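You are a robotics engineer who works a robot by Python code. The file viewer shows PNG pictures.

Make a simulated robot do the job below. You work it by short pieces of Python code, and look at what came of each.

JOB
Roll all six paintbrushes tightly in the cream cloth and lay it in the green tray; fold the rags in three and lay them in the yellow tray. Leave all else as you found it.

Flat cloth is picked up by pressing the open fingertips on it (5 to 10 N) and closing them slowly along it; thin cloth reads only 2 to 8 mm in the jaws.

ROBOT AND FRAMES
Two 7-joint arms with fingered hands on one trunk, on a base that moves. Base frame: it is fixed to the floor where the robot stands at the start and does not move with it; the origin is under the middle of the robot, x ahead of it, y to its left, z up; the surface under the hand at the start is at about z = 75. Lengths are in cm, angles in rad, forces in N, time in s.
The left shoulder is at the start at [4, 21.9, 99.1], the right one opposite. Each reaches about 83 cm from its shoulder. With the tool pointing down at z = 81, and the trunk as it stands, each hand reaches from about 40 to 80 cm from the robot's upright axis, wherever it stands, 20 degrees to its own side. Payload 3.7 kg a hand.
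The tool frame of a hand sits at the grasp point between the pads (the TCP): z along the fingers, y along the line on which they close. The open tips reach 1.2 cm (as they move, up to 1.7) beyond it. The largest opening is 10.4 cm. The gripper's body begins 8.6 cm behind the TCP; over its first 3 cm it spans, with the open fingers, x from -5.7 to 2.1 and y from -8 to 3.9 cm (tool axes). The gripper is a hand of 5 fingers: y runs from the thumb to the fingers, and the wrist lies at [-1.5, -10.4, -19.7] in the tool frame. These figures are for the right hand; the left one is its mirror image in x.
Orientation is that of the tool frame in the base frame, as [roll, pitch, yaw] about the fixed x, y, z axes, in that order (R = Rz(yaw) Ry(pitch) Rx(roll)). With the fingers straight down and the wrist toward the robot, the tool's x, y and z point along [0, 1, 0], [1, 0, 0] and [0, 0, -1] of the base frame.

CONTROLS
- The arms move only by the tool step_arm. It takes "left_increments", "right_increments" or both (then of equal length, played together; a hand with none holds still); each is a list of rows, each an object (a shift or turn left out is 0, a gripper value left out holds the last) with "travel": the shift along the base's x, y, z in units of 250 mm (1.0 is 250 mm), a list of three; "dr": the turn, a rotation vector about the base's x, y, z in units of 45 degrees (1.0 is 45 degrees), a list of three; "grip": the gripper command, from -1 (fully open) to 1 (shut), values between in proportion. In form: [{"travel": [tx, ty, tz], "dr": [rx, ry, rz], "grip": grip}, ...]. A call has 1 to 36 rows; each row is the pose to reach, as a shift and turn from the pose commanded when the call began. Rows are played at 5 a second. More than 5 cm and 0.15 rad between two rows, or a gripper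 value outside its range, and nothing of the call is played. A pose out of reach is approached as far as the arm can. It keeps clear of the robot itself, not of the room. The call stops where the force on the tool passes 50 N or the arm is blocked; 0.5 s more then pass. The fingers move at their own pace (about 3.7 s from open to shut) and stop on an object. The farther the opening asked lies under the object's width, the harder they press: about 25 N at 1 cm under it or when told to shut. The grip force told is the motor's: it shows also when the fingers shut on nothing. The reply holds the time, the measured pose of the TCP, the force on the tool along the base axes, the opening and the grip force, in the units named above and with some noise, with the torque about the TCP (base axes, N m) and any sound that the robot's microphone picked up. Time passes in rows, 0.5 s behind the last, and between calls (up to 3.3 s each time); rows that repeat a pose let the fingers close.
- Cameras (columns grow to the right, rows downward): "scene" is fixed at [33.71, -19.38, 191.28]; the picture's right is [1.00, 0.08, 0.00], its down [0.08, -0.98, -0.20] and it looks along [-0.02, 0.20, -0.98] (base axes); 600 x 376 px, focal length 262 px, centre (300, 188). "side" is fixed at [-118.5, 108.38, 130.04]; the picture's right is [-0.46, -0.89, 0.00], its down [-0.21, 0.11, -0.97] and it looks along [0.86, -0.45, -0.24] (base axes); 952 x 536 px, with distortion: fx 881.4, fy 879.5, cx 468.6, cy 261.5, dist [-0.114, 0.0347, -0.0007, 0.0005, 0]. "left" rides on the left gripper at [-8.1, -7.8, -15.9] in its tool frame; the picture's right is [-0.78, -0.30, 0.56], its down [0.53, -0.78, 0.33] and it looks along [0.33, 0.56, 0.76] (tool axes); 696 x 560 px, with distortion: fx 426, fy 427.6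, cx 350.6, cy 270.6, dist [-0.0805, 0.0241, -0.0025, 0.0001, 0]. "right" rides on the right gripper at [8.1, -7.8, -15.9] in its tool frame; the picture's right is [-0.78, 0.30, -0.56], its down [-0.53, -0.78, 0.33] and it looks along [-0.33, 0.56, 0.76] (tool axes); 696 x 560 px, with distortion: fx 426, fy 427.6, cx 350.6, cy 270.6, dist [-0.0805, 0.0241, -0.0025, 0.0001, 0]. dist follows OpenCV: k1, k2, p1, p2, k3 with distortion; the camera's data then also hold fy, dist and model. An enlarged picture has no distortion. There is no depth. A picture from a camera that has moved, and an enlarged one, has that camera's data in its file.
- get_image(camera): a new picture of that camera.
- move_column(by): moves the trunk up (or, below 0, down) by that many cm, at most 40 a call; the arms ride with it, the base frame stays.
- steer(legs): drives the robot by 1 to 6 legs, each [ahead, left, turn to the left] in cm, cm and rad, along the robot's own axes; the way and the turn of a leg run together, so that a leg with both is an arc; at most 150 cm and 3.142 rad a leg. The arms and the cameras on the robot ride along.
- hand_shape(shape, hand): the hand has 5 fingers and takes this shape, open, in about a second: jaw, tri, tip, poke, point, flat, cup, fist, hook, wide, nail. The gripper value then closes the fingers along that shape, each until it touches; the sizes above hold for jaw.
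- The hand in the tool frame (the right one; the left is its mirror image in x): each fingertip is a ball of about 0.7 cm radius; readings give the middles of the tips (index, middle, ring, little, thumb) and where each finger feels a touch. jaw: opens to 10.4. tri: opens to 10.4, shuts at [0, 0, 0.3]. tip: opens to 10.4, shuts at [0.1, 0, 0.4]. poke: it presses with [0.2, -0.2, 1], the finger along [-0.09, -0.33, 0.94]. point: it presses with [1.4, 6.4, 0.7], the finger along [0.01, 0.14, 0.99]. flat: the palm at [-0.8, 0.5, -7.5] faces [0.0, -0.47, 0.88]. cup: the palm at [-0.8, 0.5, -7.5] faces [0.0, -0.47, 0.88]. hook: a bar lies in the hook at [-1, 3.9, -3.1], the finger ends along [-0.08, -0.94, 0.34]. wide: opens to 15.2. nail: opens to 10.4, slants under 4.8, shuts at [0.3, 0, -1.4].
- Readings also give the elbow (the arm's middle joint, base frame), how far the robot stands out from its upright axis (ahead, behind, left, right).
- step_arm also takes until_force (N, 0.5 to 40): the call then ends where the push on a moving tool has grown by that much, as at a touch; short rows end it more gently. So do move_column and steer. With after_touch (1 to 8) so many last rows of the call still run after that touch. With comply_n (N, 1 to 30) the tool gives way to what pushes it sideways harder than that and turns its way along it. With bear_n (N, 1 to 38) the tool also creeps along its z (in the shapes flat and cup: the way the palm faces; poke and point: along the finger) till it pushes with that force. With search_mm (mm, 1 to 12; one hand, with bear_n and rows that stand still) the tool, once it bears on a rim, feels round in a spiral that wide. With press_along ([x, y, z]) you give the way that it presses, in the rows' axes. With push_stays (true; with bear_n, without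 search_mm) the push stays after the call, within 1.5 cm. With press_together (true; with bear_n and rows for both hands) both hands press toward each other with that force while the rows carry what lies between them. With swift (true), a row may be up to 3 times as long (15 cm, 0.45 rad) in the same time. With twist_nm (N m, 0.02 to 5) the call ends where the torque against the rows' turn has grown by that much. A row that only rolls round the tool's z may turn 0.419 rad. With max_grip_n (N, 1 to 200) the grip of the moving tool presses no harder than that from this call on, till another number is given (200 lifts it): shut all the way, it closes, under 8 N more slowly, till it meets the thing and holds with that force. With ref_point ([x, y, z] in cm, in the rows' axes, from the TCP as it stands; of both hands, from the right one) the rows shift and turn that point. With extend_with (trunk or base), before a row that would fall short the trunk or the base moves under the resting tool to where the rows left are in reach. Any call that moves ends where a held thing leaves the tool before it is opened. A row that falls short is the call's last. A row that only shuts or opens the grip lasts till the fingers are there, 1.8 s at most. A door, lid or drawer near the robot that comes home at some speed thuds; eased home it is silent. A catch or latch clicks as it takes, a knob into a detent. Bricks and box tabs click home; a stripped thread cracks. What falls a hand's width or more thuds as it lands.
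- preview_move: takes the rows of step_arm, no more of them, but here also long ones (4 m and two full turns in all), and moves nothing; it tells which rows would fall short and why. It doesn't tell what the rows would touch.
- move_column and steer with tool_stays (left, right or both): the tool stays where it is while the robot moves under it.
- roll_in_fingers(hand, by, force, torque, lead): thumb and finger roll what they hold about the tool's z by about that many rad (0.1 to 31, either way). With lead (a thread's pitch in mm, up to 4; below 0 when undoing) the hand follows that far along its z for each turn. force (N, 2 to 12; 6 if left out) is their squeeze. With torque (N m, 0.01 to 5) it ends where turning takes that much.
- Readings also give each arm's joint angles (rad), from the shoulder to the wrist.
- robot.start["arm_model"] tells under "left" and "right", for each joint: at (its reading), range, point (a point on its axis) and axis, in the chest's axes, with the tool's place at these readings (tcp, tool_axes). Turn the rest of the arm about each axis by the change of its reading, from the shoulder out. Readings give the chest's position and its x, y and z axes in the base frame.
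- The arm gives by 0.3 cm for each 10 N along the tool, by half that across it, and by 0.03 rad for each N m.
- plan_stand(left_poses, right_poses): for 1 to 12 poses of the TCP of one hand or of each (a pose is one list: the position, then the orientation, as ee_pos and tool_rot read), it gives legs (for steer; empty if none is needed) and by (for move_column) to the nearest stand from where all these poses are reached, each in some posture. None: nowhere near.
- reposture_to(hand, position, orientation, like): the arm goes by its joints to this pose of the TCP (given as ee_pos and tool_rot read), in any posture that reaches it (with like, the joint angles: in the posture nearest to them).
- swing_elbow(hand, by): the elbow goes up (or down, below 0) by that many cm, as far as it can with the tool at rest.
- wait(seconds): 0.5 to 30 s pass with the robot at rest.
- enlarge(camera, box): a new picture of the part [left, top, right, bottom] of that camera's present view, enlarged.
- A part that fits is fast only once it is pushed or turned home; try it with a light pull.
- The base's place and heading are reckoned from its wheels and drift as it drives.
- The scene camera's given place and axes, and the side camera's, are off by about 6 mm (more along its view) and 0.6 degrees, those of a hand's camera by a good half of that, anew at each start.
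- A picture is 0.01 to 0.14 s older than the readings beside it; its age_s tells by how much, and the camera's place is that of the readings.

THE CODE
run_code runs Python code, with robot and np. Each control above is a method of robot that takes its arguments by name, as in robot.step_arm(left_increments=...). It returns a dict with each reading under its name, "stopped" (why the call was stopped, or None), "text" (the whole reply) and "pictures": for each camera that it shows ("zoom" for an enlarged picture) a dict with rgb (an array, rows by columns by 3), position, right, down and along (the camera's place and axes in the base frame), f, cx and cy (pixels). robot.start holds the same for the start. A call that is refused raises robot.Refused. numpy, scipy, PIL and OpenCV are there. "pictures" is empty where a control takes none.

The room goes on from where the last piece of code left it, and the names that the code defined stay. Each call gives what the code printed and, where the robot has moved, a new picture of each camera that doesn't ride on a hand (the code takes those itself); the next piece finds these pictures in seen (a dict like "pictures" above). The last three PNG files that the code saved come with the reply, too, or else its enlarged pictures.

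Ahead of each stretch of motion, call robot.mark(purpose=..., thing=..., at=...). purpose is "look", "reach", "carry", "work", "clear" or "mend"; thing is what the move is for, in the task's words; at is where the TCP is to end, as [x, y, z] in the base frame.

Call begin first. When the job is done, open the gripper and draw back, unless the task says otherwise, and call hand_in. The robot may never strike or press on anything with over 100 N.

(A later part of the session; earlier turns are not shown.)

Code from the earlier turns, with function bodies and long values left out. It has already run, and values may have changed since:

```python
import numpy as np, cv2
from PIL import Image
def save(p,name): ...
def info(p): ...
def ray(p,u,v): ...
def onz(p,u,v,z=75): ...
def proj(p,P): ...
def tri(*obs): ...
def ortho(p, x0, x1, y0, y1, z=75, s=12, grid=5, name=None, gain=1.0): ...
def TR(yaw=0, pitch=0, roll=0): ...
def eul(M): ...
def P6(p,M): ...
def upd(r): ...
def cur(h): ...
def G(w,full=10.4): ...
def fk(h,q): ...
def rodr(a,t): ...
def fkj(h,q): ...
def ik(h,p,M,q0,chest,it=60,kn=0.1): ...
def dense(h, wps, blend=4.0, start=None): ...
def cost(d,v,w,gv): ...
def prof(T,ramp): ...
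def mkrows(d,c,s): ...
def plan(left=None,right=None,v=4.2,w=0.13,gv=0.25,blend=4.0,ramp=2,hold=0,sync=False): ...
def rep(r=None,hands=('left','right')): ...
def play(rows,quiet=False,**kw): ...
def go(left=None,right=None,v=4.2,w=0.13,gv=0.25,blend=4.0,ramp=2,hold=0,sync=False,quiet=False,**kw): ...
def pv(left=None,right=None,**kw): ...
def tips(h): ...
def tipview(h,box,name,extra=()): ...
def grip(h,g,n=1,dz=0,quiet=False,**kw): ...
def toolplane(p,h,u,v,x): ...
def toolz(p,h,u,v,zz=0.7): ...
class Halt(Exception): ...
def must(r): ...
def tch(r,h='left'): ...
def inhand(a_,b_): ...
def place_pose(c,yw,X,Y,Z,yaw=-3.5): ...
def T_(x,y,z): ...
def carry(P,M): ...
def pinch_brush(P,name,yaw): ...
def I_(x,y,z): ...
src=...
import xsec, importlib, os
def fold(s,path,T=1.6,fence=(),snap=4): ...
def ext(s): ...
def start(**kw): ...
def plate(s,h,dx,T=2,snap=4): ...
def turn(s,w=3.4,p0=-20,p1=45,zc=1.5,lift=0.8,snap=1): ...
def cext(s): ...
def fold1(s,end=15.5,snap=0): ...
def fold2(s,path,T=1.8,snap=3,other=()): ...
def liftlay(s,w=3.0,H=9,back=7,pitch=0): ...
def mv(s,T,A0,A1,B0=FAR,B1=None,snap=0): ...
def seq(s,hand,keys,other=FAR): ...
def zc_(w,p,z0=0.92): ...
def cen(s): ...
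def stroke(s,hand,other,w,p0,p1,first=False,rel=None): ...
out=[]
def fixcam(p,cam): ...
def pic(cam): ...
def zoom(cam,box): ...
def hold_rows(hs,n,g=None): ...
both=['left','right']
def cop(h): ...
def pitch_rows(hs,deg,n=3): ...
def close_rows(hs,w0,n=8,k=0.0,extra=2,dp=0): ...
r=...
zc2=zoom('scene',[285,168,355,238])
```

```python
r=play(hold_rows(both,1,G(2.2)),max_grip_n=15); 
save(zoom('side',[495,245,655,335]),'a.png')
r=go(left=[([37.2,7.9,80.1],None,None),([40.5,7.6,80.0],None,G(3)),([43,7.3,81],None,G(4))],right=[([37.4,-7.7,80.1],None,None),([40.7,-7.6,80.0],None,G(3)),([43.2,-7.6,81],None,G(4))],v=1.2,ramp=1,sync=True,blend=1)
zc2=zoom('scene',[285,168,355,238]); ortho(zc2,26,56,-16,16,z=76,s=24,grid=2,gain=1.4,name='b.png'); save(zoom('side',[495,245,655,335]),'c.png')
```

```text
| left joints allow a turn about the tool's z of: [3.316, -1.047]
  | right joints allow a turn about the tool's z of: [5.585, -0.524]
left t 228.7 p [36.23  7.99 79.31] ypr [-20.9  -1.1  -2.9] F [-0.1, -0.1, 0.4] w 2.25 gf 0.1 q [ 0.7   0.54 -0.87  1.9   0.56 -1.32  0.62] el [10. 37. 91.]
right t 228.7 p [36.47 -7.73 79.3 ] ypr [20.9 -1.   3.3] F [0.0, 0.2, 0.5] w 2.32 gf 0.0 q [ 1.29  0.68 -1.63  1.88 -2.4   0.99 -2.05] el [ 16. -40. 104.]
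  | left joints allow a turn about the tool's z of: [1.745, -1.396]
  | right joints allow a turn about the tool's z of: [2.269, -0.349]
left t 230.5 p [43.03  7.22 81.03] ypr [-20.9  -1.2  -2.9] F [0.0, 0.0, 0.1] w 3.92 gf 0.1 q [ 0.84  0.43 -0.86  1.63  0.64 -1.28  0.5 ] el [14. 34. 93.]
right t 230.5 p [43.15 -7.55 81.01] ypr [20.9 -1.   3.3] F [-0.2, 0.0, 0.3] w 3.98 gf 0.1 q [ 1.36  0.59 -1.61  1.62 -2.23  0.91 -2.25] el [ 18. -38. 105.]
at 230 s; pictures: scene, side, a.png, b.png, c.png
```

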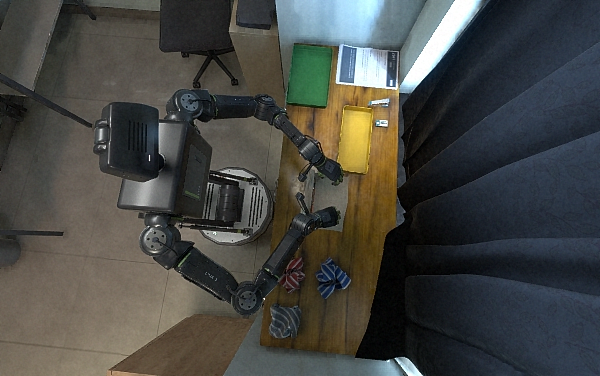

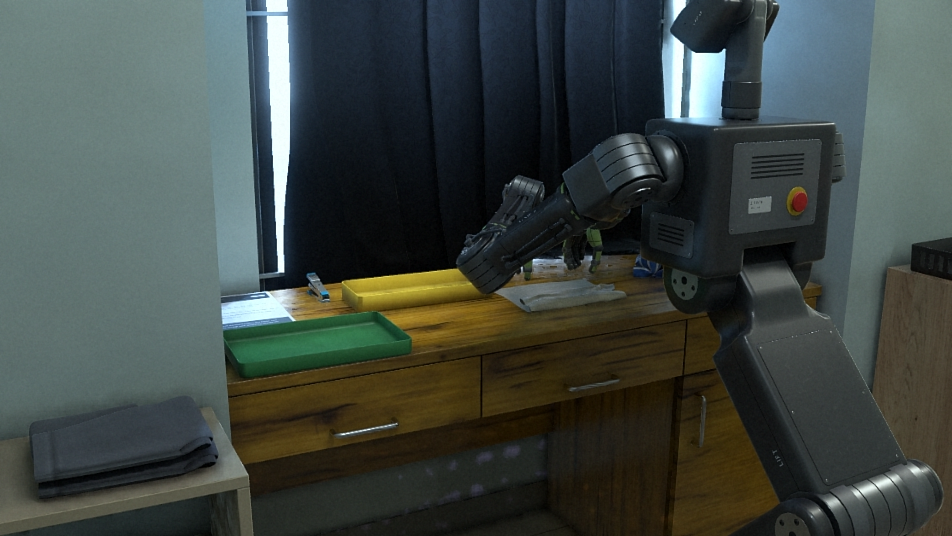

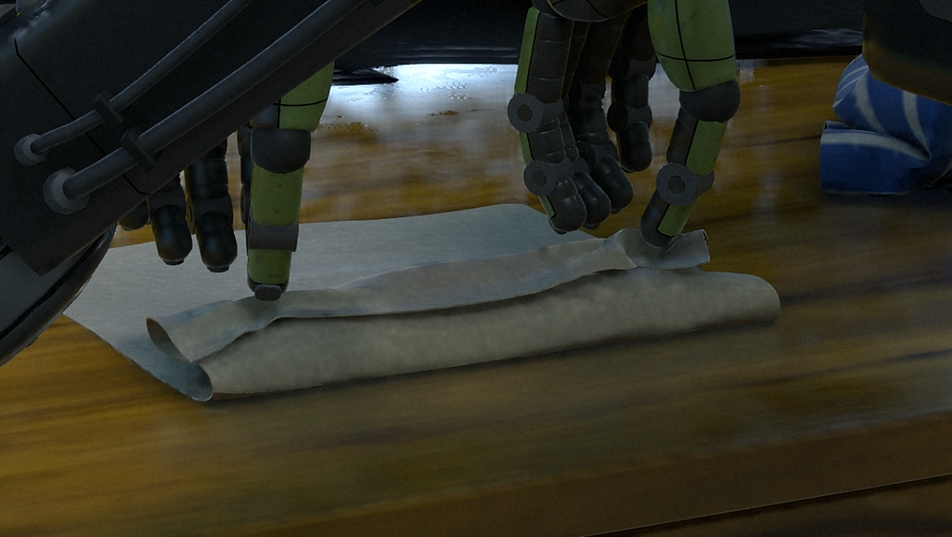

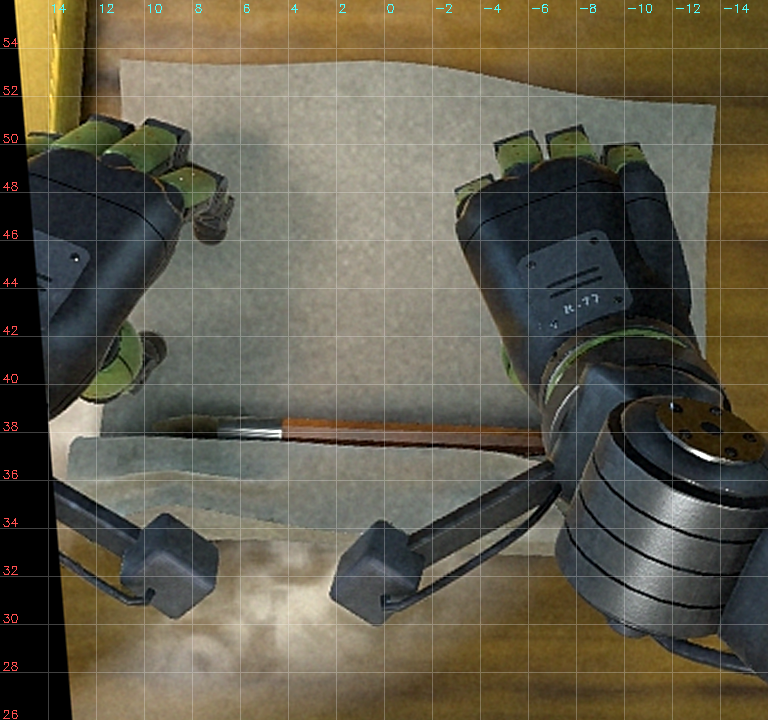

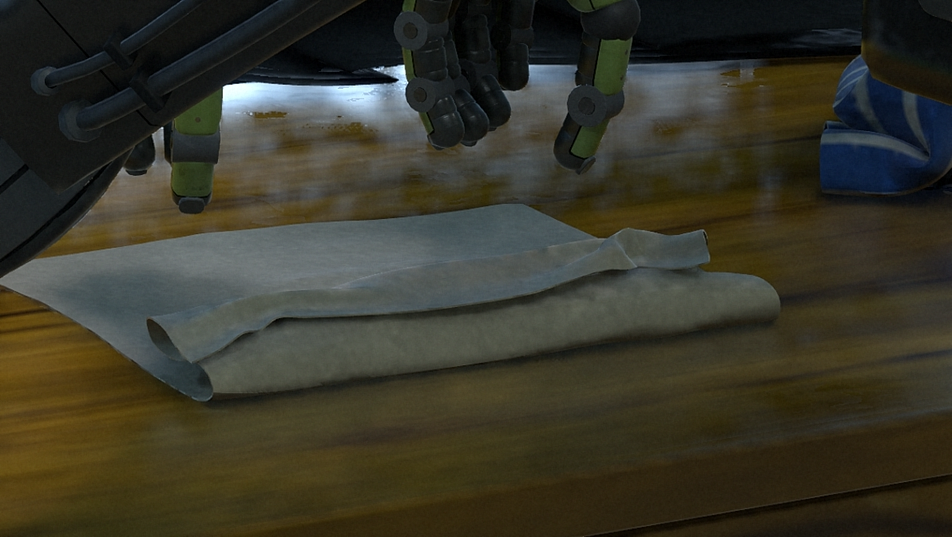

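```python
Lp2=pic('left'); Rp2=pic('right'); save(Lp2,'a.png'); save(Rp2,'b.png')
a=ortho(Lp2,30,42,-15,15,z=77.0,s=22,grid=2,gain=1.6); b=ortho(Rp2,30,42,-15,15,z=77.0,s=22,grid=2,gain=1.6)
zs=zoom('side',[510,270,635,325]); c_=ortho(zs,30,42,-15,15,z=77.0,s=22,grid=2,gain=1.6); d_=ortho(zc2,30,42,-15,15,z=77.0,s=22,grid=2,gain=1.6)
Image.fromarray(np.vstack([np.hstack([a,b]),np.hstack([c_,d_])])).save('c.png')
```

```text
at 230 s; pictures: a.png, b.png, c.png
```

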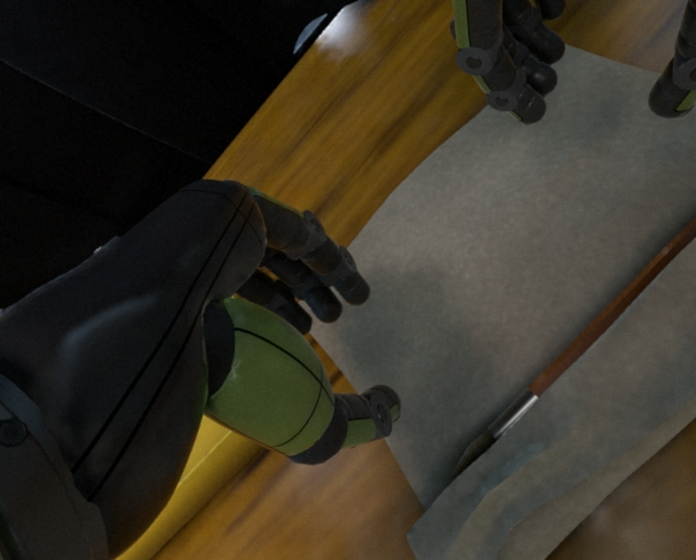

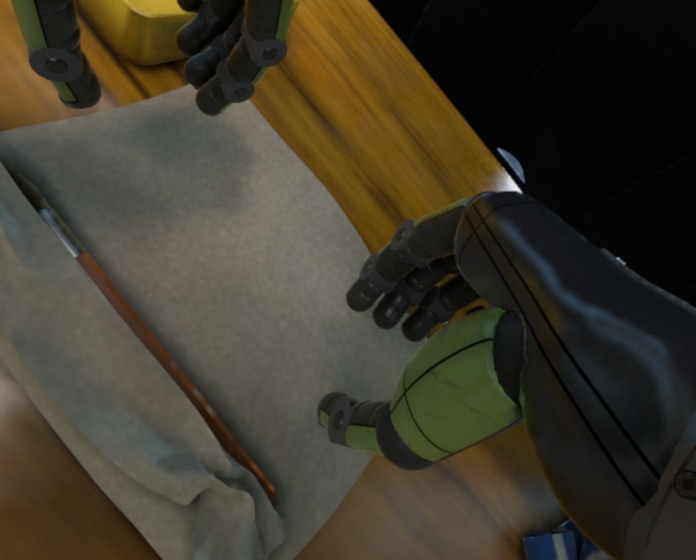

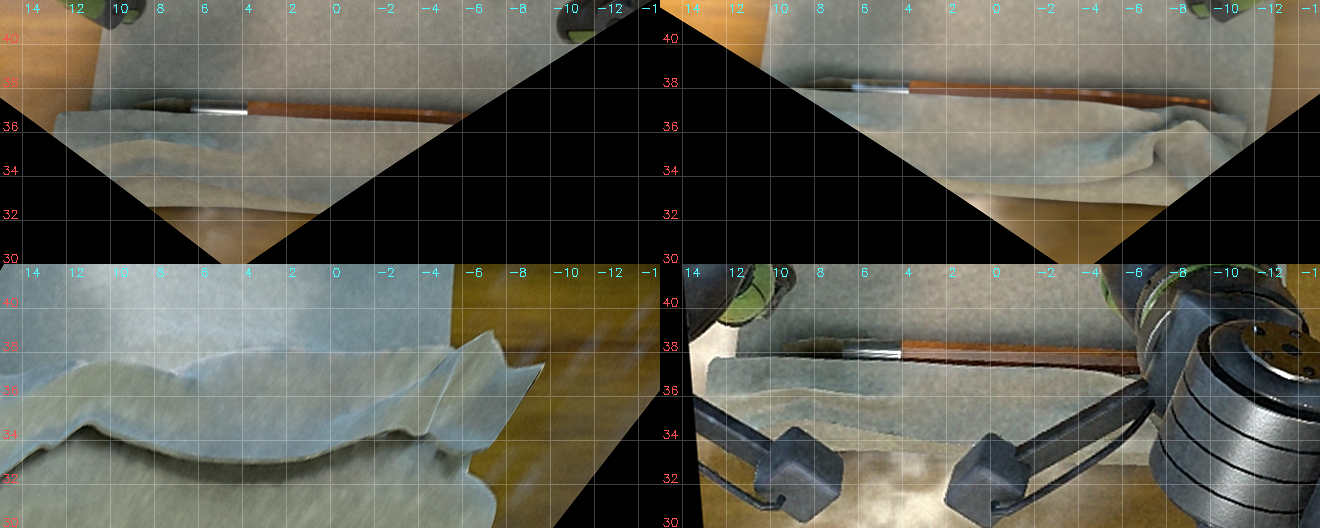

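```python
zs=zoom('side',[495,245,655,335])
C=onz(Rp2,*proj(Rp2,[0,0,0]),z=75) if False else None
far_r=np.array([51.65,-13.7,76.0]); o=np.array(zc2['position']); far_r=o+(far_r-o)*(o[2]-74.9)/(o[2]-76.0); print(far_r, proj(zs,far_r),'seen (522,204)')
d=np.array([522,204])-proj(zs,far_r); SOFF=d/zs['f']; print(SOFF)
def sidefix(p):
    p=dict(p); p['cx']=p['cx']+SOFF[0]*p['f']; p['cy']=p['cy']+SOFF[1]*p['f']; return p
def onx(p,u,v,x):
    o,d=ray(p,u,v); return o+d*(x-o[0])/d[0]
zf=sidefix(zs)
print('back foot',onz(zf,450,379,74.9),'hem edge',onx(zf,450,311,33.9),onx(zf,400,316,34.0),onx(zf,530,294,33.8),'nose',onx(zf,450,262,37.0),onx(zf,400,268,37.1),onx(zf,290,290,37.3),'right back top',onx(zf,760,277,33.3))
```

```text
[ 51.82 -13.65  74.9 ] [567.78 184.5 ] seen (522,204)
[-0.01  0.  ]
back foot [32.51  3.14 74.9 ] hem edge [33.9   2.26 77.01] [34.    4.4  77.08] [33.8  -1.22 77.23] nose [37.    0.17 77.85] [37.1   2.34 77.87] [37.3   7.05 77.58] right back top [ 33.3  -11.45  76.68]
at 230 s; pictures: 313_zoom.png
```

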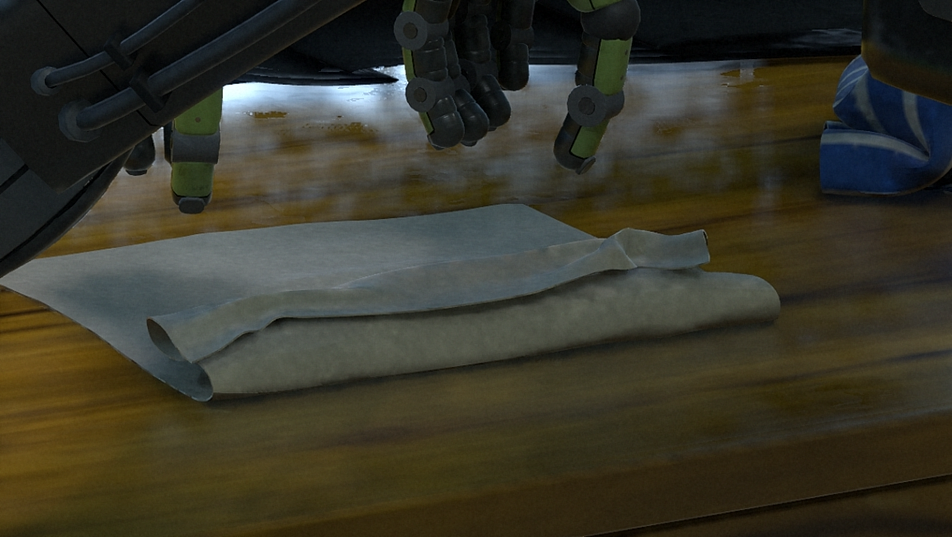

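```python
src2=src.replace("s.H=np.zeros((s.nc,ns));","s.tp=np.zeros(N-2); s.My=550.; s.Bf=6000/s.L; s.rr=0.15; s.Tr=np.zeros(n); s.H=np.zeros((s.nc,ns));")
src2=src2.replace("M=s.B*(np.angle(u[1:]*u[:-1].conj())+0.004*(om[1:]-om[:-1]));","th_=np.angle(u[1:]*u[:-1].conj()); s.tp=np.clip(s.tp,th_-s.My/s.Bf,th_+s.My/s.Bf); M=s.B*th_+s.Bf*(th_-s.tp+0.004*(om[1:]-om[:-1]));")
src2=src2.replace("                e=X[1:N]-X[:N-1];","                if q%5==0: Nn=np.bincount(idw,np.concatenate((fn_,fn_)),n)*s.rr*0.6*0.5\n                s.Tr=np.clip(s.Tr-1e5*s.W*dt,-Nn,Nn); Tq+=s.Tr\n                e=X[1:N]-X[:N-1];")
open('xsec.py','w').write(src2); importlib.reload(xsec); from xsec import *
def now(**kw):
    s=Sim(c=0.9,th=0.07,N=51,mu_bb=0.5,xs=[(11.3,0),(12.5,0),(13.7,0),(14.9,0),(11.9,1.04),(13.1,1.04)],**kw)
    pts=np.array([30+.07j,11.2+.07j,10.65+.4j,10.55+.9j,11.25+2.1j,11.9+2.47j,13.2+2.47j,14.1+2.4j,14.5+2.7j,14.1+3.05j,12+2.75j,10+2.6j])
    d=np.r_[0,np.cumsum(abs(np.diff(pts)))]; u=30-np.arange(s.N)*s.L
    s.X[:s.N]=np.interp(u,d,pts.real)+1j*np.interp(u,d,pts.imag); e=np.diff(s.X[:s.N]); s.tp=np.angle(e[1:]*e[:-1].conj())
    s.run(0.3,lambda t:[],snap=1); return s
def tip(p,ang=20): return [(p,p+5*np.exp(1j*np.radians(90+ang)))]
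def topz(s,x):
    b=s.X[s.N:s.N+6]; dx=abs(b.real-x); m=dx<1.5; return (b.imag[m]+np.sqrt(1.5**2-dx[m]**2)).max() if m.any() else 0.9
def push(s,z0,z1,dx,ang=20,snap=1):
    a,b,top=ext(s); x0=a-1.2
    path=[x0+1j*z0,a+0.3+1j*(z0+z1)/2+.3j,a+1.8+1j*z1,a+dx/2+1+1j*z1,a+dx+1j*z1]
    s.run(0.9,lambda t:tip(lerp(path,t),ang),snap=snap); s.run(0.25,lambda t:tip(path[-1]+3j*t,ang),snap=1)
out=[]
for kw in (dict(),dict(mu_c=0.9),dict(mu_c=0.25,mu_t=0.3)):
    A=now(**kw); plate(A,2.3,26,T=2,snap=4); print('plate',A.stats()); out.append(A)
    B=now(**kw); B.frames=[]
    for k in range(5): push(B,1.7,ext(B)[2]+0.55,5.5,snap=1)
    print('push',B.stats()); out.append(B)
Image.fromarray(sheet(out,5)).save('a.png')
```

```text
Traceback (most recent call last):
  File "code79", line 5, in <module>
    open('xsec.py','w').write(src2); importlib.reload(xsec); from xsec import *
                                     ~~~~~~~~~~~~~~~~^^^^^^
ImportError: module xsec not in sys.modules
at 230 s; pictures: none, as the robot has not moved
```

```python
exec(src2)
def now(**kw):
    s=Sim(c=0.9,th=0.07,N=51,mu_bb=0.5,xs=[(11.3,0),(12.5,0),(13.7,0),(14.9,0),(11.9,1.04),(13.1,1.04)],**kw)
    pts=np.array([30+.07j,11.2+.07j,10.65+.4j,10.55+.9j,11.25+2.1j,11.9+2.47j,13.2+2.47j,14.1+2.4j,14.5+2.7j,14.1+3.05j,12+2.75j,10+2.6j])
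    d=np.r_[0,np.cumsum(abs(np.diff(pts)))]; u=30-np.arange(s.N)*s.L
    s.X[:s.N]=np.interp(u,d,pts.real)+1j*np.interp(u,d,pts.imag); e=np.diff(s.X[:s.N]); s.tp=np.angle(e[1:]*e[:-1].conj())
    s.run(0.3,lambda t:[],snap=1); return s
def tip(p,ang=20): return [(p,p+5*np.exp(1j*np.radians(90+ang)))]
def push(s,z0,z1,dx,ang=20,snap=1):
    a,b,top=ext(s); x0=a-1.2
    path=[x0+1j*z0,a+0.3+1j*(z0+z1)/2+.3j,a+1.8+1j*z1,a+dx/2+1+1j*z1,a+dx+1j*z1]
    s.run(0.9,lambda t:tip(lerp(path,t),ang),snap=snap); s.run(0.25,lambda t:tip(path[-1]+3j*t,ang),snap=1)
out=[]
for kw in (dict(),dict(mu_c=0.9),dict(mu_c=0.25,mu_t=0.3)):
    A=now(**kw); plate(A,2.3,26,T=2,snap=4); print('plate',A.stats()); out.append(A)
    B=now(**kw); B.frames=[]
    for k in range(5): push(B,1.7,ext(B)[2]+0.55,5.5,snap=1)
    print('push',B.stats()); out.append(B)
Image.fromarray(sheet(out,5)).save('a.png')
```

```text
plate {'turns': np.float64(1.05), 'span': np.float64(4.4), 'R': np.float64(4.7)}
push {'turns': np.float64(0.85), 'span': np.float64(7.0), 'R': np.float64(11.2)}
plate {'turns': np.float64(1.13), 'span': np.float64(4.4), 'R': np.float64(4.8)}
push {'turns': np.float64(0.8), 'span': np.float64(7.0), 'R': np.float64(11.2)}
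plate {'turns': np.float64(1.0), 'span': np.float64(6.0), 'R': np.float64(6.7)}
push {'turns': np.float64(0.85), 'span': np.float64(7.0), 'R': np.float64(11.4)}
at 230 s; pictures: a.png
```

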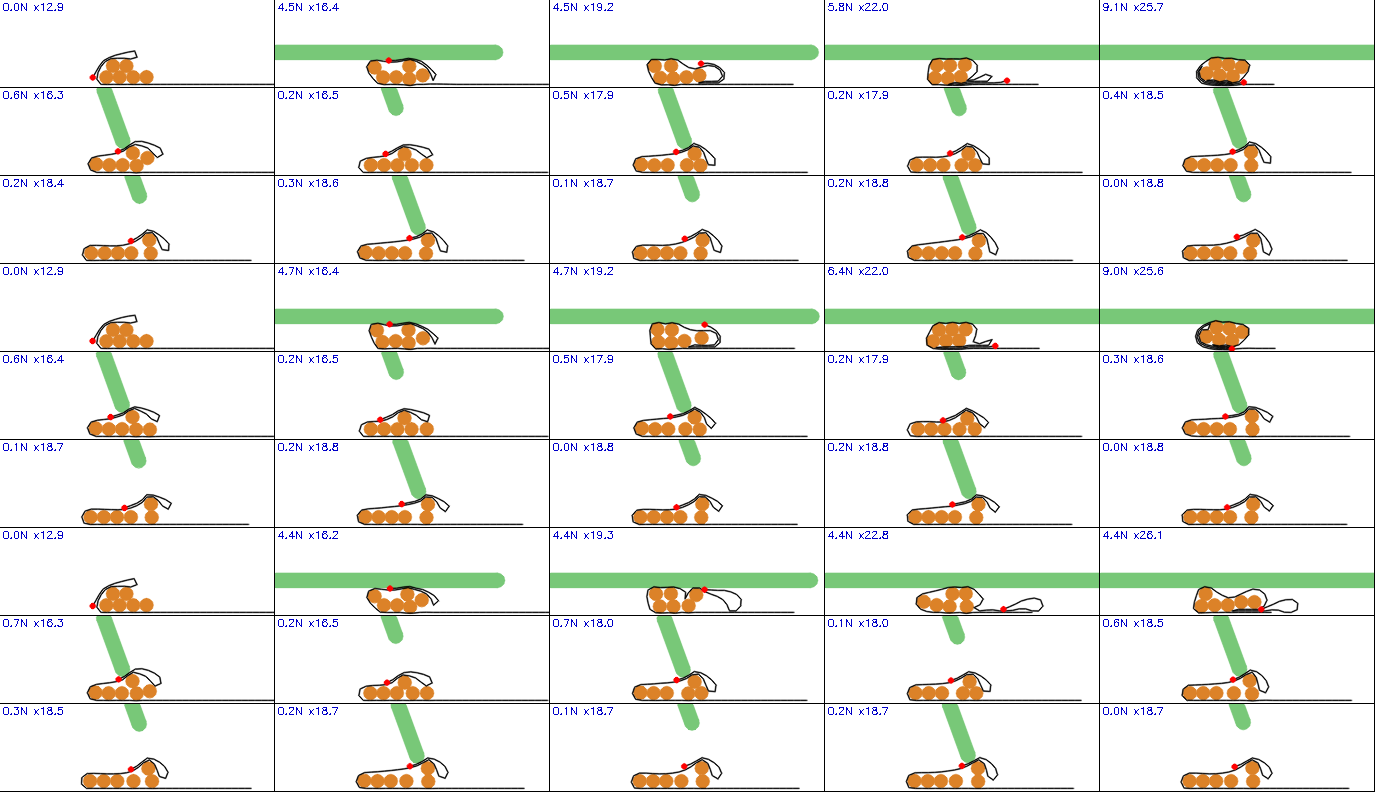

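```python
def nose(s):
    return s.X[:14].real.max()
def tuck(s,snap=1):
    a,b,top=ext(s); x=max(nose(s),b)+0.5
    path=[x-0.8+1j*(top+1.8),x+0.1+2.2j,x+1.0j,b+0.95+0.85j]
    s.run(0.7,lambda t:tip(lerp(path,t),-20),snap=snap); s.run(0.25,lambda t:tip(path[-1]+(2+3j)*t,-20),snap=0)
def fold2b(s,d=2,snap=1):
    a,b,top=ext(s); ip=s.N-1-d; s.ok[ip:s.N,s.N+5:s.N+9]=False; x=s.X[ip].real; L=x-b
    path=[x+0.3j,x-2+5j,b+L*0.45+L*.75j,b-1+(L-1.5)*1j,b-L*.6+L*.55j,b-L+3+3j,b-L+2.6+1.0j]
    s.run(1.8,lambda t:jaw(lerp(path,t)+0.1j,0.3),pin=lambda t:[(ip,lerp(path,t))],snap=snap)
    e=path[-1]; s.run(0.4,lambda t:jaw(e+.1j+4j*max(0,t-.4),0.3+2*min(1,t*2.5)),snap=0); s.ok[ip:s.N,s.N+5:s.N+9]=True
out=[]
for kw in (dict(),dict(mu_c=0.9),dict(mu_c=0.25,mu_t=0.3)):
    A=now(**kw); A.frames=[]; plate(A,2.35,4,T=.5,snap=0); tuck(A); plate(A,2.35,4,T=.5,snap=1); tuck(A,0); plate(A,2.5,24,T=1.6,snap=3); print('tuck',A.stats()); out.append(A)
    B=now(**kw); B.frames=[]; fold2b(B); print(B.stats()); plate(B,2.5,24,T=1.6,snap=4)
    print('parcel',B.stats()); out.append(B)
Image.fromarray(sheet(out,5)).save('a.png')
```

```text
tuck {'turns': np.float64(0.82), 'span': np.float64(6.3), 'R': np.float64(14.3)}
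{'turns': np.float64(0.97), 'span': np.float64(4.8), 'R': np.float64(9.2)}
parcel {'turns': np.float64(1.34), 'span': np.float64(4.4), 'R': np.float64(3.3)}
tuck {'turns': np.float64(0.62), 'span': np.float64(6.6), 'R': np.float64(14.1)}
{'turns': np.float64(0.97), 'span': np.float64(4.9), 'R': np.float64(9.3)}
parcel {'turns': np.float64(1.34), 'span': np.float64(5.9), 'R': np.float64(4.1)}
tuck {'turns': np.float64(0.93), 'span': np.float64(6.1), 'R': np.float64(13.9)}
{'turns': np.float64(0.97), 'span': np.float64(4.8), 'R': np.float64(9.1)}
parcel {'turns': np.float64(1.03), 'span': np.float64(5.1), 'R': np.float64(7.8)}
at 230 s; pictures: a.png
```

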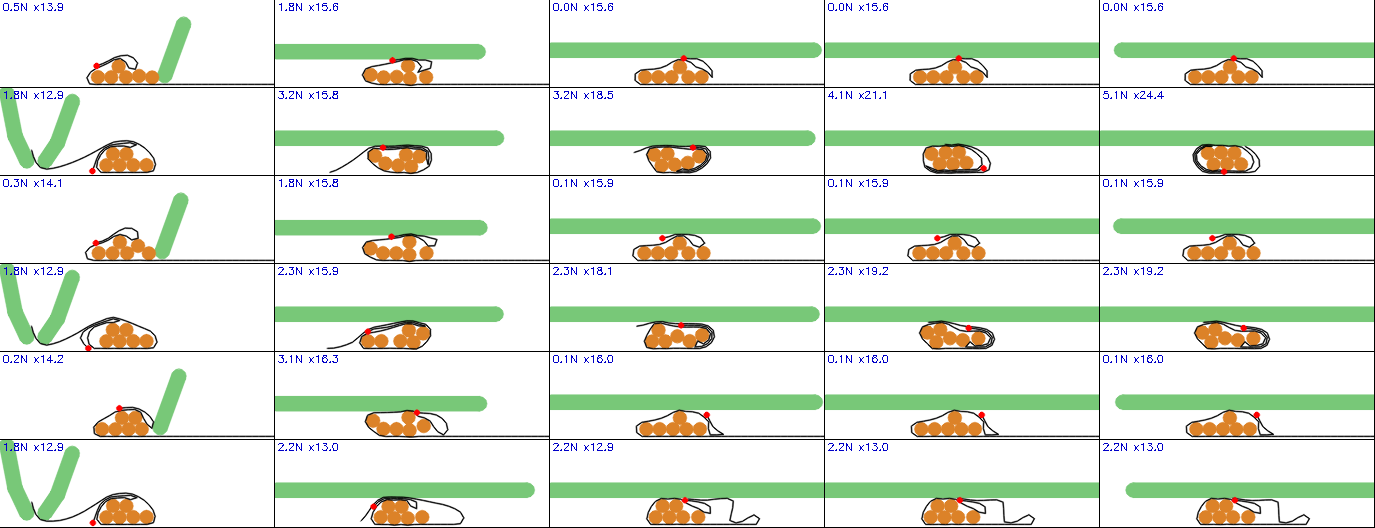

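```python
def now(**kw):
    s=Sim(c=0.9,th=0.06,N=51,mu_bb=0.5,xs=[(11.2,0),(12.4,0),(13.6,0),(14.85,0),(11.8,1.04),(13.0,1.04)],**kw)
    pts=np.array([30+.06j,11.1+.06j,10.6+.4j,10.5+.9j,11.2+2.1j,11.8+2.43j,13.0+2.43j,13.9+2.3j,14.35+2.6j,14.0+3.0j,12+2.65j,10+2.3j])
    d=np.r_[0,np.cumsum(abs(np.diff(pts)))]; u=(30-np.arange(s.N)*s.L); sh=d[9]+2.8-30; u=u+sh*np.clip(u/15,0,1)
    s.L=(30+sh)/50; u=(50-np.arange(51))*s.L
    s.X[:s.N]=np.interp(u,d,pts.real)+1j*np.interp(u,d,pts.imag); e=np.diff(s.X[:s.N]); s.tp=np.angle(e[1:]*e[:-1].conj())
    s.run(0.3,lambda t:[],snap=1); return s
def jaw2(th,fi):
    d=fi-th; return jaw((th+fi)/2,abs(d)-1.36,-np.degrees(np.angle(d)))
def stroke2(s,TH,FI,T=1.2,snap=3): s.run(T,lambda t:jaw2(lerp(TH,t),lerp(FI,t)),snap=snap)
out=[]
for kw in (dict(),dict(mu_c=0.9),dict(mu_c=0.25,mu_t=0.3)):
  for zt in (3.0,2.75):
    s=now(**kw)
    stroke2(s,[11.6+5j,11.6+1j*zt],[16.6+3j,16.3+.85j],T=0.4,snap=1)
    stroke2(s,[11.6+1j*zt,13.5+1j*(zt+.1),15+1j*zt,16.3+2.3j,17+1.2j],[16.3+.85j,16.0+.85j,17.3+.85j,19+.9j,20.5+1j],snap=3)
    out.append(s); print(s.L*50,s.stats())
Image.fromarray(sheet(out,5)).save('a.png')
```

```text
28.070238143509368 {'turns': np.float64(0.77), 'span': np.float64(4.9), 'R': np.float64(17.1)}
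28.070238143509368 {'turns': np.float64(0.97), 'span': np.float64(6.3), 'R': np.float64(14.2)}
28.070238143509368 {'turns': np.float64(0.79), 'span': np.float64(6.2), 'R': np.float64(14.5)}
28.070238143509368 {'turns': np.float64(0.88), 'span': np.float64(6.2), 'R': np.float64(14.2)}
28.070238143509368 {'turns': np.float64(0.78), 'span': np.float64(4.9), 'R': np.float64(17.2)}
28.070238143509368 {'turns': np.float64(1.04), 'span': np.float64(6.6), 'R': np.float64(14.2)}
at 230 s; pictures: a.png
```

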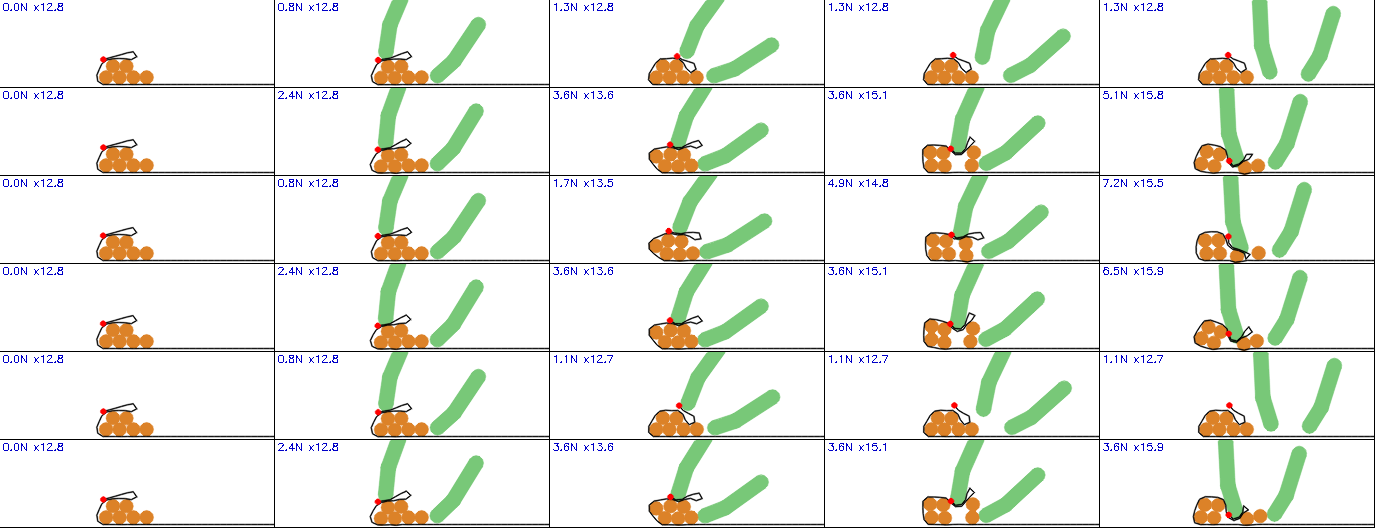

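```python
out=[]
for kw,my in ((dict(),550),(dict(mu_c=0.9),200),(dict(mu_c=0.25,mu_t=0.3),1200)):
  for xf,zf_ in ((14.3,2.15),(13.9,2.3)):
    s=now(**kw); s.My=my; s.frames=[]
    stroke2(s,[9.3+5j,9.3+3.0j],[xf+4.3j,xf+1j*zf_],T=0.5,snap=1)
    stroke2(s,[9.3+3.0j,11+3.15j,12.6+3.3j],[xf+1j*zf_,xf+1j*zf_,xf+.1+1j*(zf_+.4)],T=0.6,snap=2)
    stroke2(s,[12.6+3.3j,14.3+3.3j,16+2.6j,17+1.4j],[xf+.1+1j*(zf_+.4),16.6+3.3j,19+3j,20.5+2.2j],T=0.7,snap=1)
    s.run(0.2,lambda t:[],snap=1)
    out.append(s); print(s.stats())
Image.fromarray(sheet(out,5)).save('a.png')
```

```text
{'turns': np.float64(0.79), 'span': np.float64(4.9), 'R': np.float64(17.2)}
{'turns': np.float64(0.85), 'span': np.float64(5.0), 'R': np.float64(17.3)}
{'turns': np.float64(0.78), 'span': np.float64(4.9), 'R': np.float64(17.2)}
{'turns': np.float64(0.82), 'span': np.float64(5.0), 'R': np.float64(17.3)}
{'turns': np.float64(1.0), 'span': np.float64(4.9), 'R': np.float64(17.2)}
{'turns': np.float64(1.03), 'span': np.float64(4.9), 'R': np.float64(17.3)}
at 230 s; pictures: a.png
```

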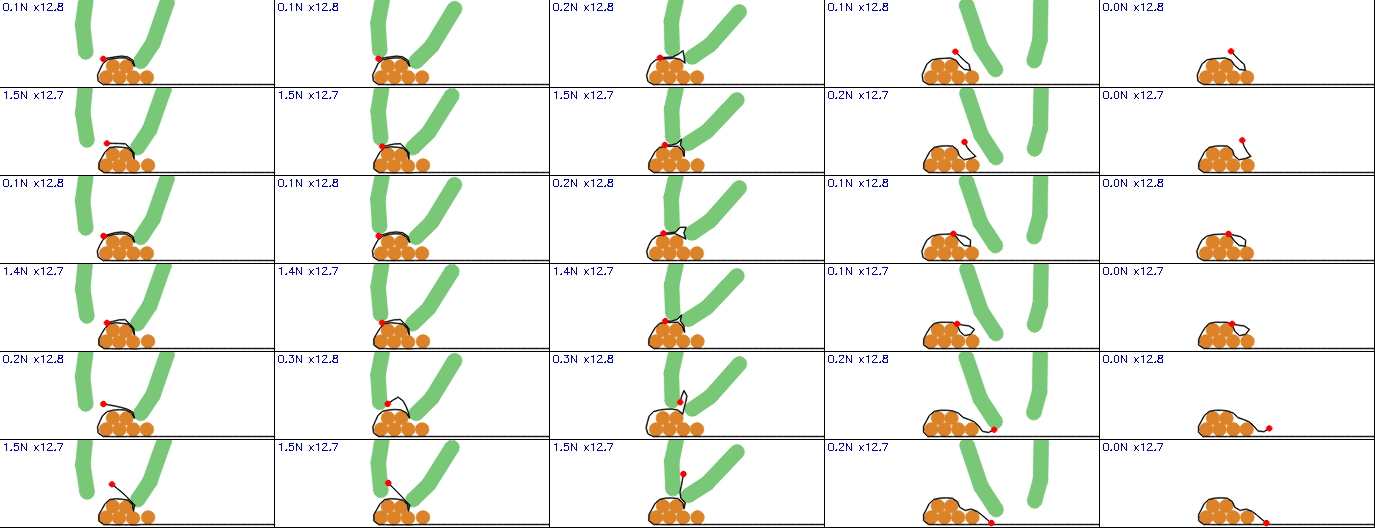

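```python
def jawpose(th,fi,y,yaw=-2,roll=0):
    # thumb and finger tip centres as (x,z); returns TCP, rotation, grip
    d=np.array([fi[0]-th[0],fi[1]-th[1]]); pit=-np.degrees(np.arctan2(d[1],d[0])); M=TR(yaw,pit,roll); w=np.linalg.norm(d)-1.45
    mid=np.array([(th[0]+fi[0])/2,y,(th[1]+fi[1])/2]); return (mid-M@np.array([0,0,0.36]),M,G(max(w,0)))
robot.mark(purpose='work',thing='cream cloth, smooth the hem over the brushes',at=[34.5,1,77.9])
K1=jawpose((32.1,80.3),(36.9,79.8),1.2); K2=jawpose((32.1,77.85),(36.9,77.35),1.2)
r=must(go(left=[([38,24,85],TR(-40,0,0),None)],right=[([38,-3,83],None,None),K1],v=3,ramp=1,max_grip_n=200))
r=go(right=[K2],v=0.7,ramp=1,until_force=1.5); print(tips('right'))
save(zoom('side',[510,262,640,335]),'c.png'); save(zoom('right',[50,100,550,520]),'b.png')
```

```text
| left joints allow a turn about the tool's z of: [2.793, -2.967]
  | right joints allow a turn about the tool's z of: [1.92, -1.047]
left t 232.8 p [37.97 24.12 84.97] ypr [-40.    0.2  -0.1] F [0.1, 0.0, 0.2] w 3.92 gf 0.2 q [ 0.78  0.92 -0.68  1.77  1.22 -1.21 -0.11] el [ 6. 46. 98.]
right t 232.8 p [34.55  1.27 80.44] ypr [-1.8  6.  -0.3] F [-0.1, 0.0, 0.2] w 3.47 gf 0.1 q [ 1.33  0.28 -1.61  1.73 -2.36  1.48 -1.61] el [ 21. -29. 104.]
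  | right joints allow a turn about the tool's z of: [1.92, -1.047]
right t 234.7 p [34.59  1.18 77.98] ypr [-1.7  6.  -0.3] F [0.1, 0.3, 1.2] w 3.47 gf 0.2 q [ 1.29  0.28 -1.64  1.7  -2.4   1.44 -1.6 ] el [ 21. -29. 102.]
[[36.97  1.73 77.37]
 [36.91  0.05 77.24]
 [36.96 -1.7  77.7 ]
 [37.24 -3.22 78.94]
 [32.15  1.24 77.92]]
at 235 s; pictures: scene, side, c.png, b.png
```

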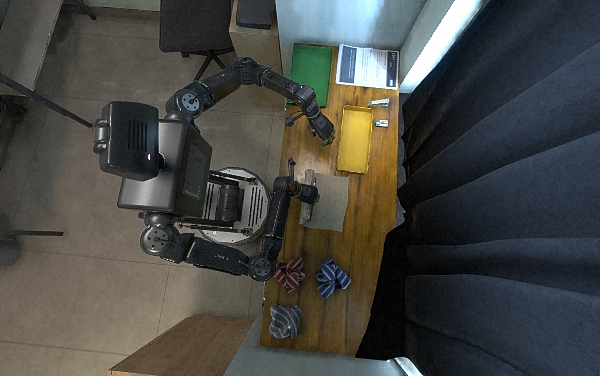

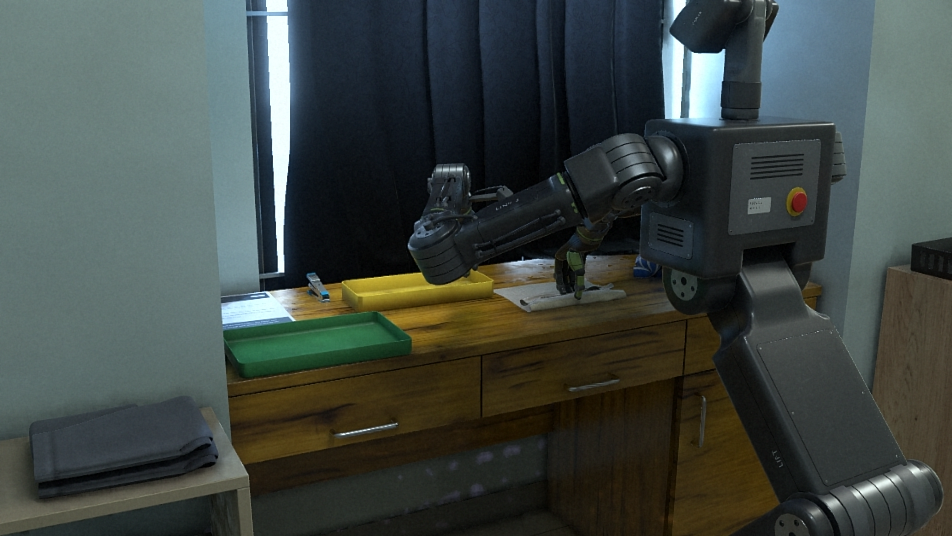

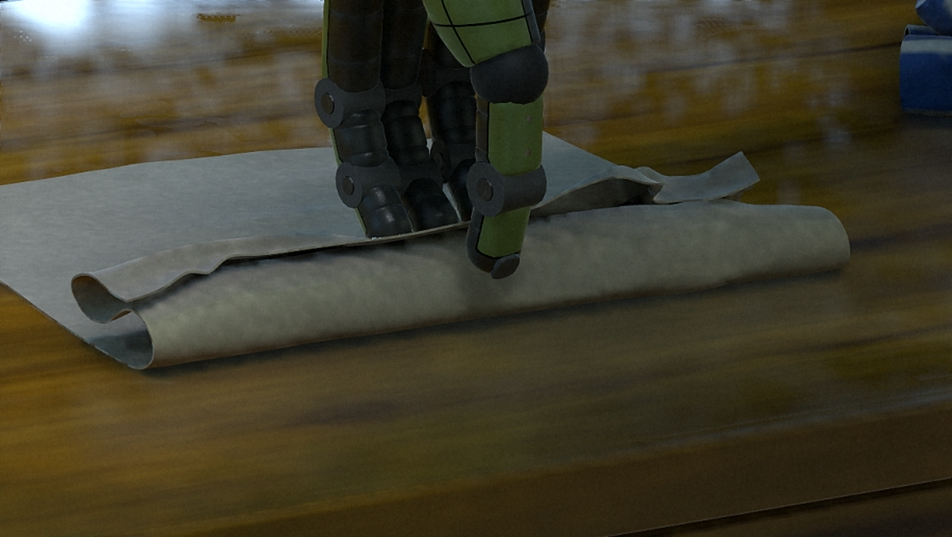

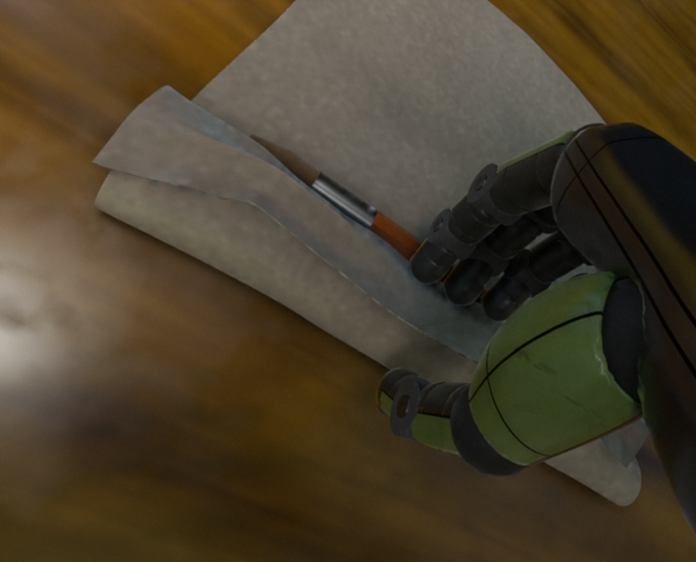

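```python
K3=jawpose((33.0,78.25),(36.9,77.35),1.2); K4=jawpose((34.0,78.5),(36.9,77.35),1.2); K5=jawpose((34.7,78.55),(36.9,77.4),1.2)
r=go(right=[K3,K4,K5],v=0.5,w=0.05,gv=0.08,ramp=1,blend=0,hold=1,max_grip_n=4); print(tips('right'))
save(zoom('side',[510,262,640,335]),'c.png'); save(zoom('right',[50,100,550,520]),'b.png')
```

```text
| right joints allow a turn about the tool's z of: [1.222, -0.698]
right t 236.9 p [35.94  1.15 78.28] ypr [-2.4 27.7 -0.2] F [0.1, 0.2, -0.2] w 2.16 gf 4.0 q [ 1.31  0.19 -1.52  1.31 -1.97  1.45 -1.96] el [ 21. -26. 103.]
[[37.1   1.72 77.39]
 [37.27  0.   77.22]
 [37.   -1.68 77.74]
 [37.69 -3.11 78.63]
 [34.67  1.27 78.65]]
at 237 s; pictures: scene, side, c.png, b.png
```

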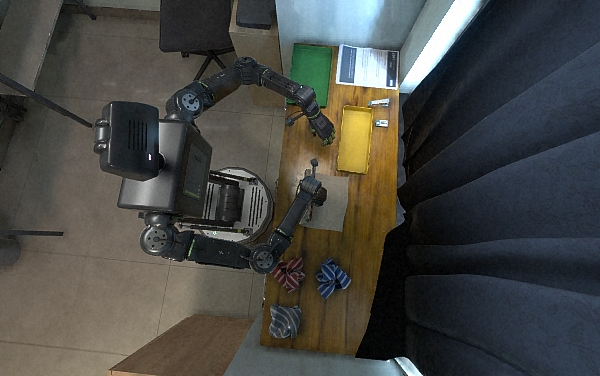

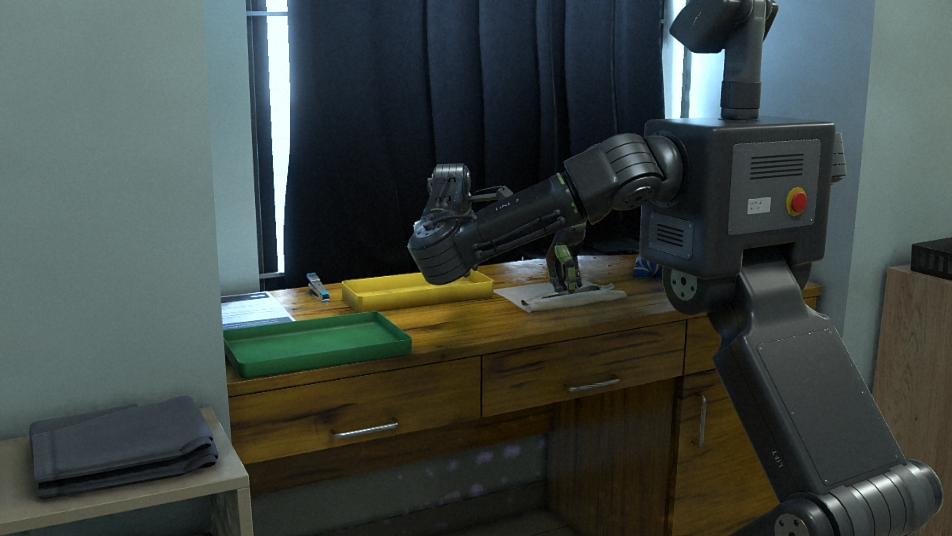

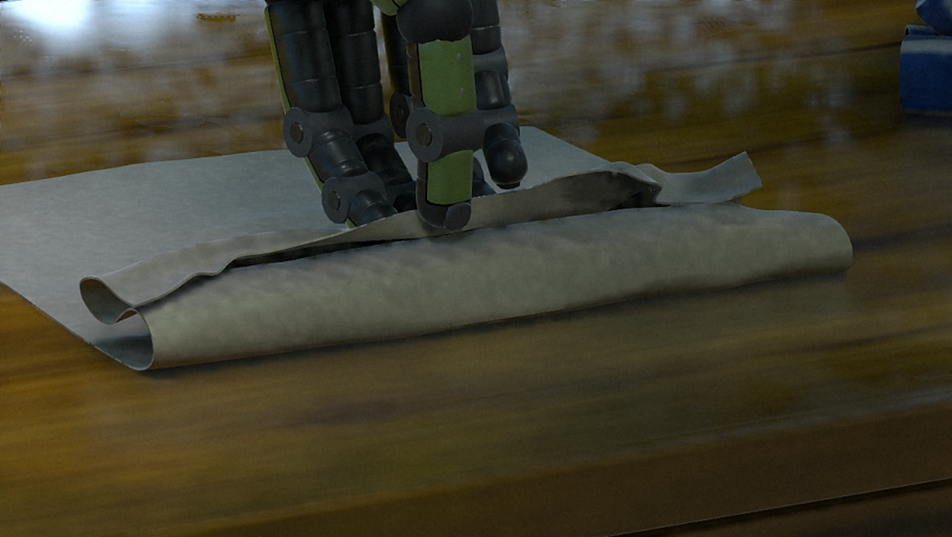

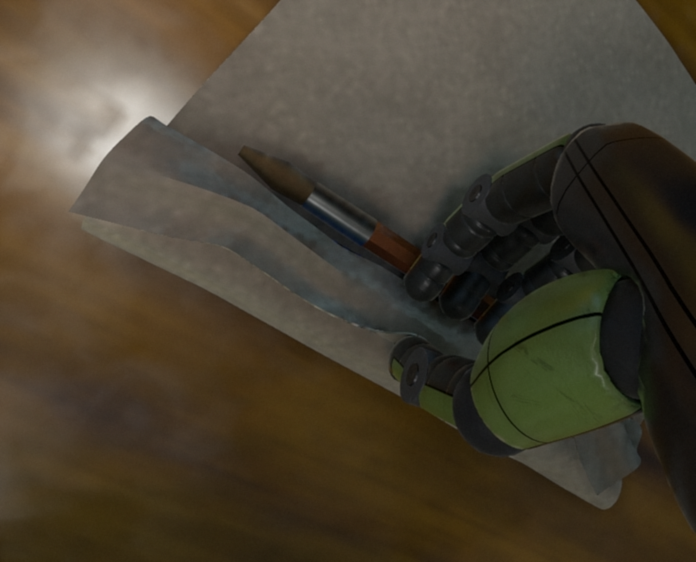

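```python
K6=jawpose((35.6,78.55),(37.9,77.9),1.2); K7=jawpose((36.0,78.5),(37.45,78.25),1.2); K7=(K7[0],K7[1],1.0)
r=go(right=[K6,K7],v=0.5,w=0.06,gv=0.12,ramp=1,blend=0,hold=2,max_grip_n=8); print(tips('right'))
save(zoom('side',[510,262,640,335]),'a.png')
p,M=cur('right')
r=go(right=[([38.4,1.2,78.9],TR(-2,5),None),([39.7,1.2,77.8],TR(-2,0),None)],v=0.6,ramp=1,blend=1); print(tips('right'))
save(zoom('side',[510,262,640,335]),'c.png'); save(zoom('right',[50,100,550,520]),'b.png')
```

```text
| right joints allow a turn about the tool's z of: [1.571, -0.873]
right t 239.1 p [36.84  1.12 78.73] ypr [-2.2  9.8  0.4] F [0.0, 0.5, -0.2] w 0.85 gf 8.0 q [ 1.32  0.26 -1.61  1.58 -2.29  1.39 -1.7 ] el [ 21. -28. 103.]
[[37.78  1.69 78.31]
 [37.75  0.03 78.27]
 [37.38 -1.7  78.58]
 [37.77 -3.3  79.65]
 [36.46  1.29 78.8 ]]
  | right joints allow a turn about the tool's z of: [1.571, -1.047]
right t 241.4 p [39.66  1.2  77.78] ypr [-1.7 -0.1 -0. ] F [-0.5, 0.0, 0.3] w 0.59 gf 7.9 q [ 1.31  0.25 -1.67  1.57 -2.49  1.33 -1.62] el [ 21. -28. 103.]
[[40.62  1.72 77.34]
 [40.48  0.09 77.46]
 [40.05 -1.58 77.76]
 [40.21 -3.07 78.95]
 [39.22  1.21 77.78]]
at 241 s; pictures: scene, side, a.png, c.png, b.png
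```

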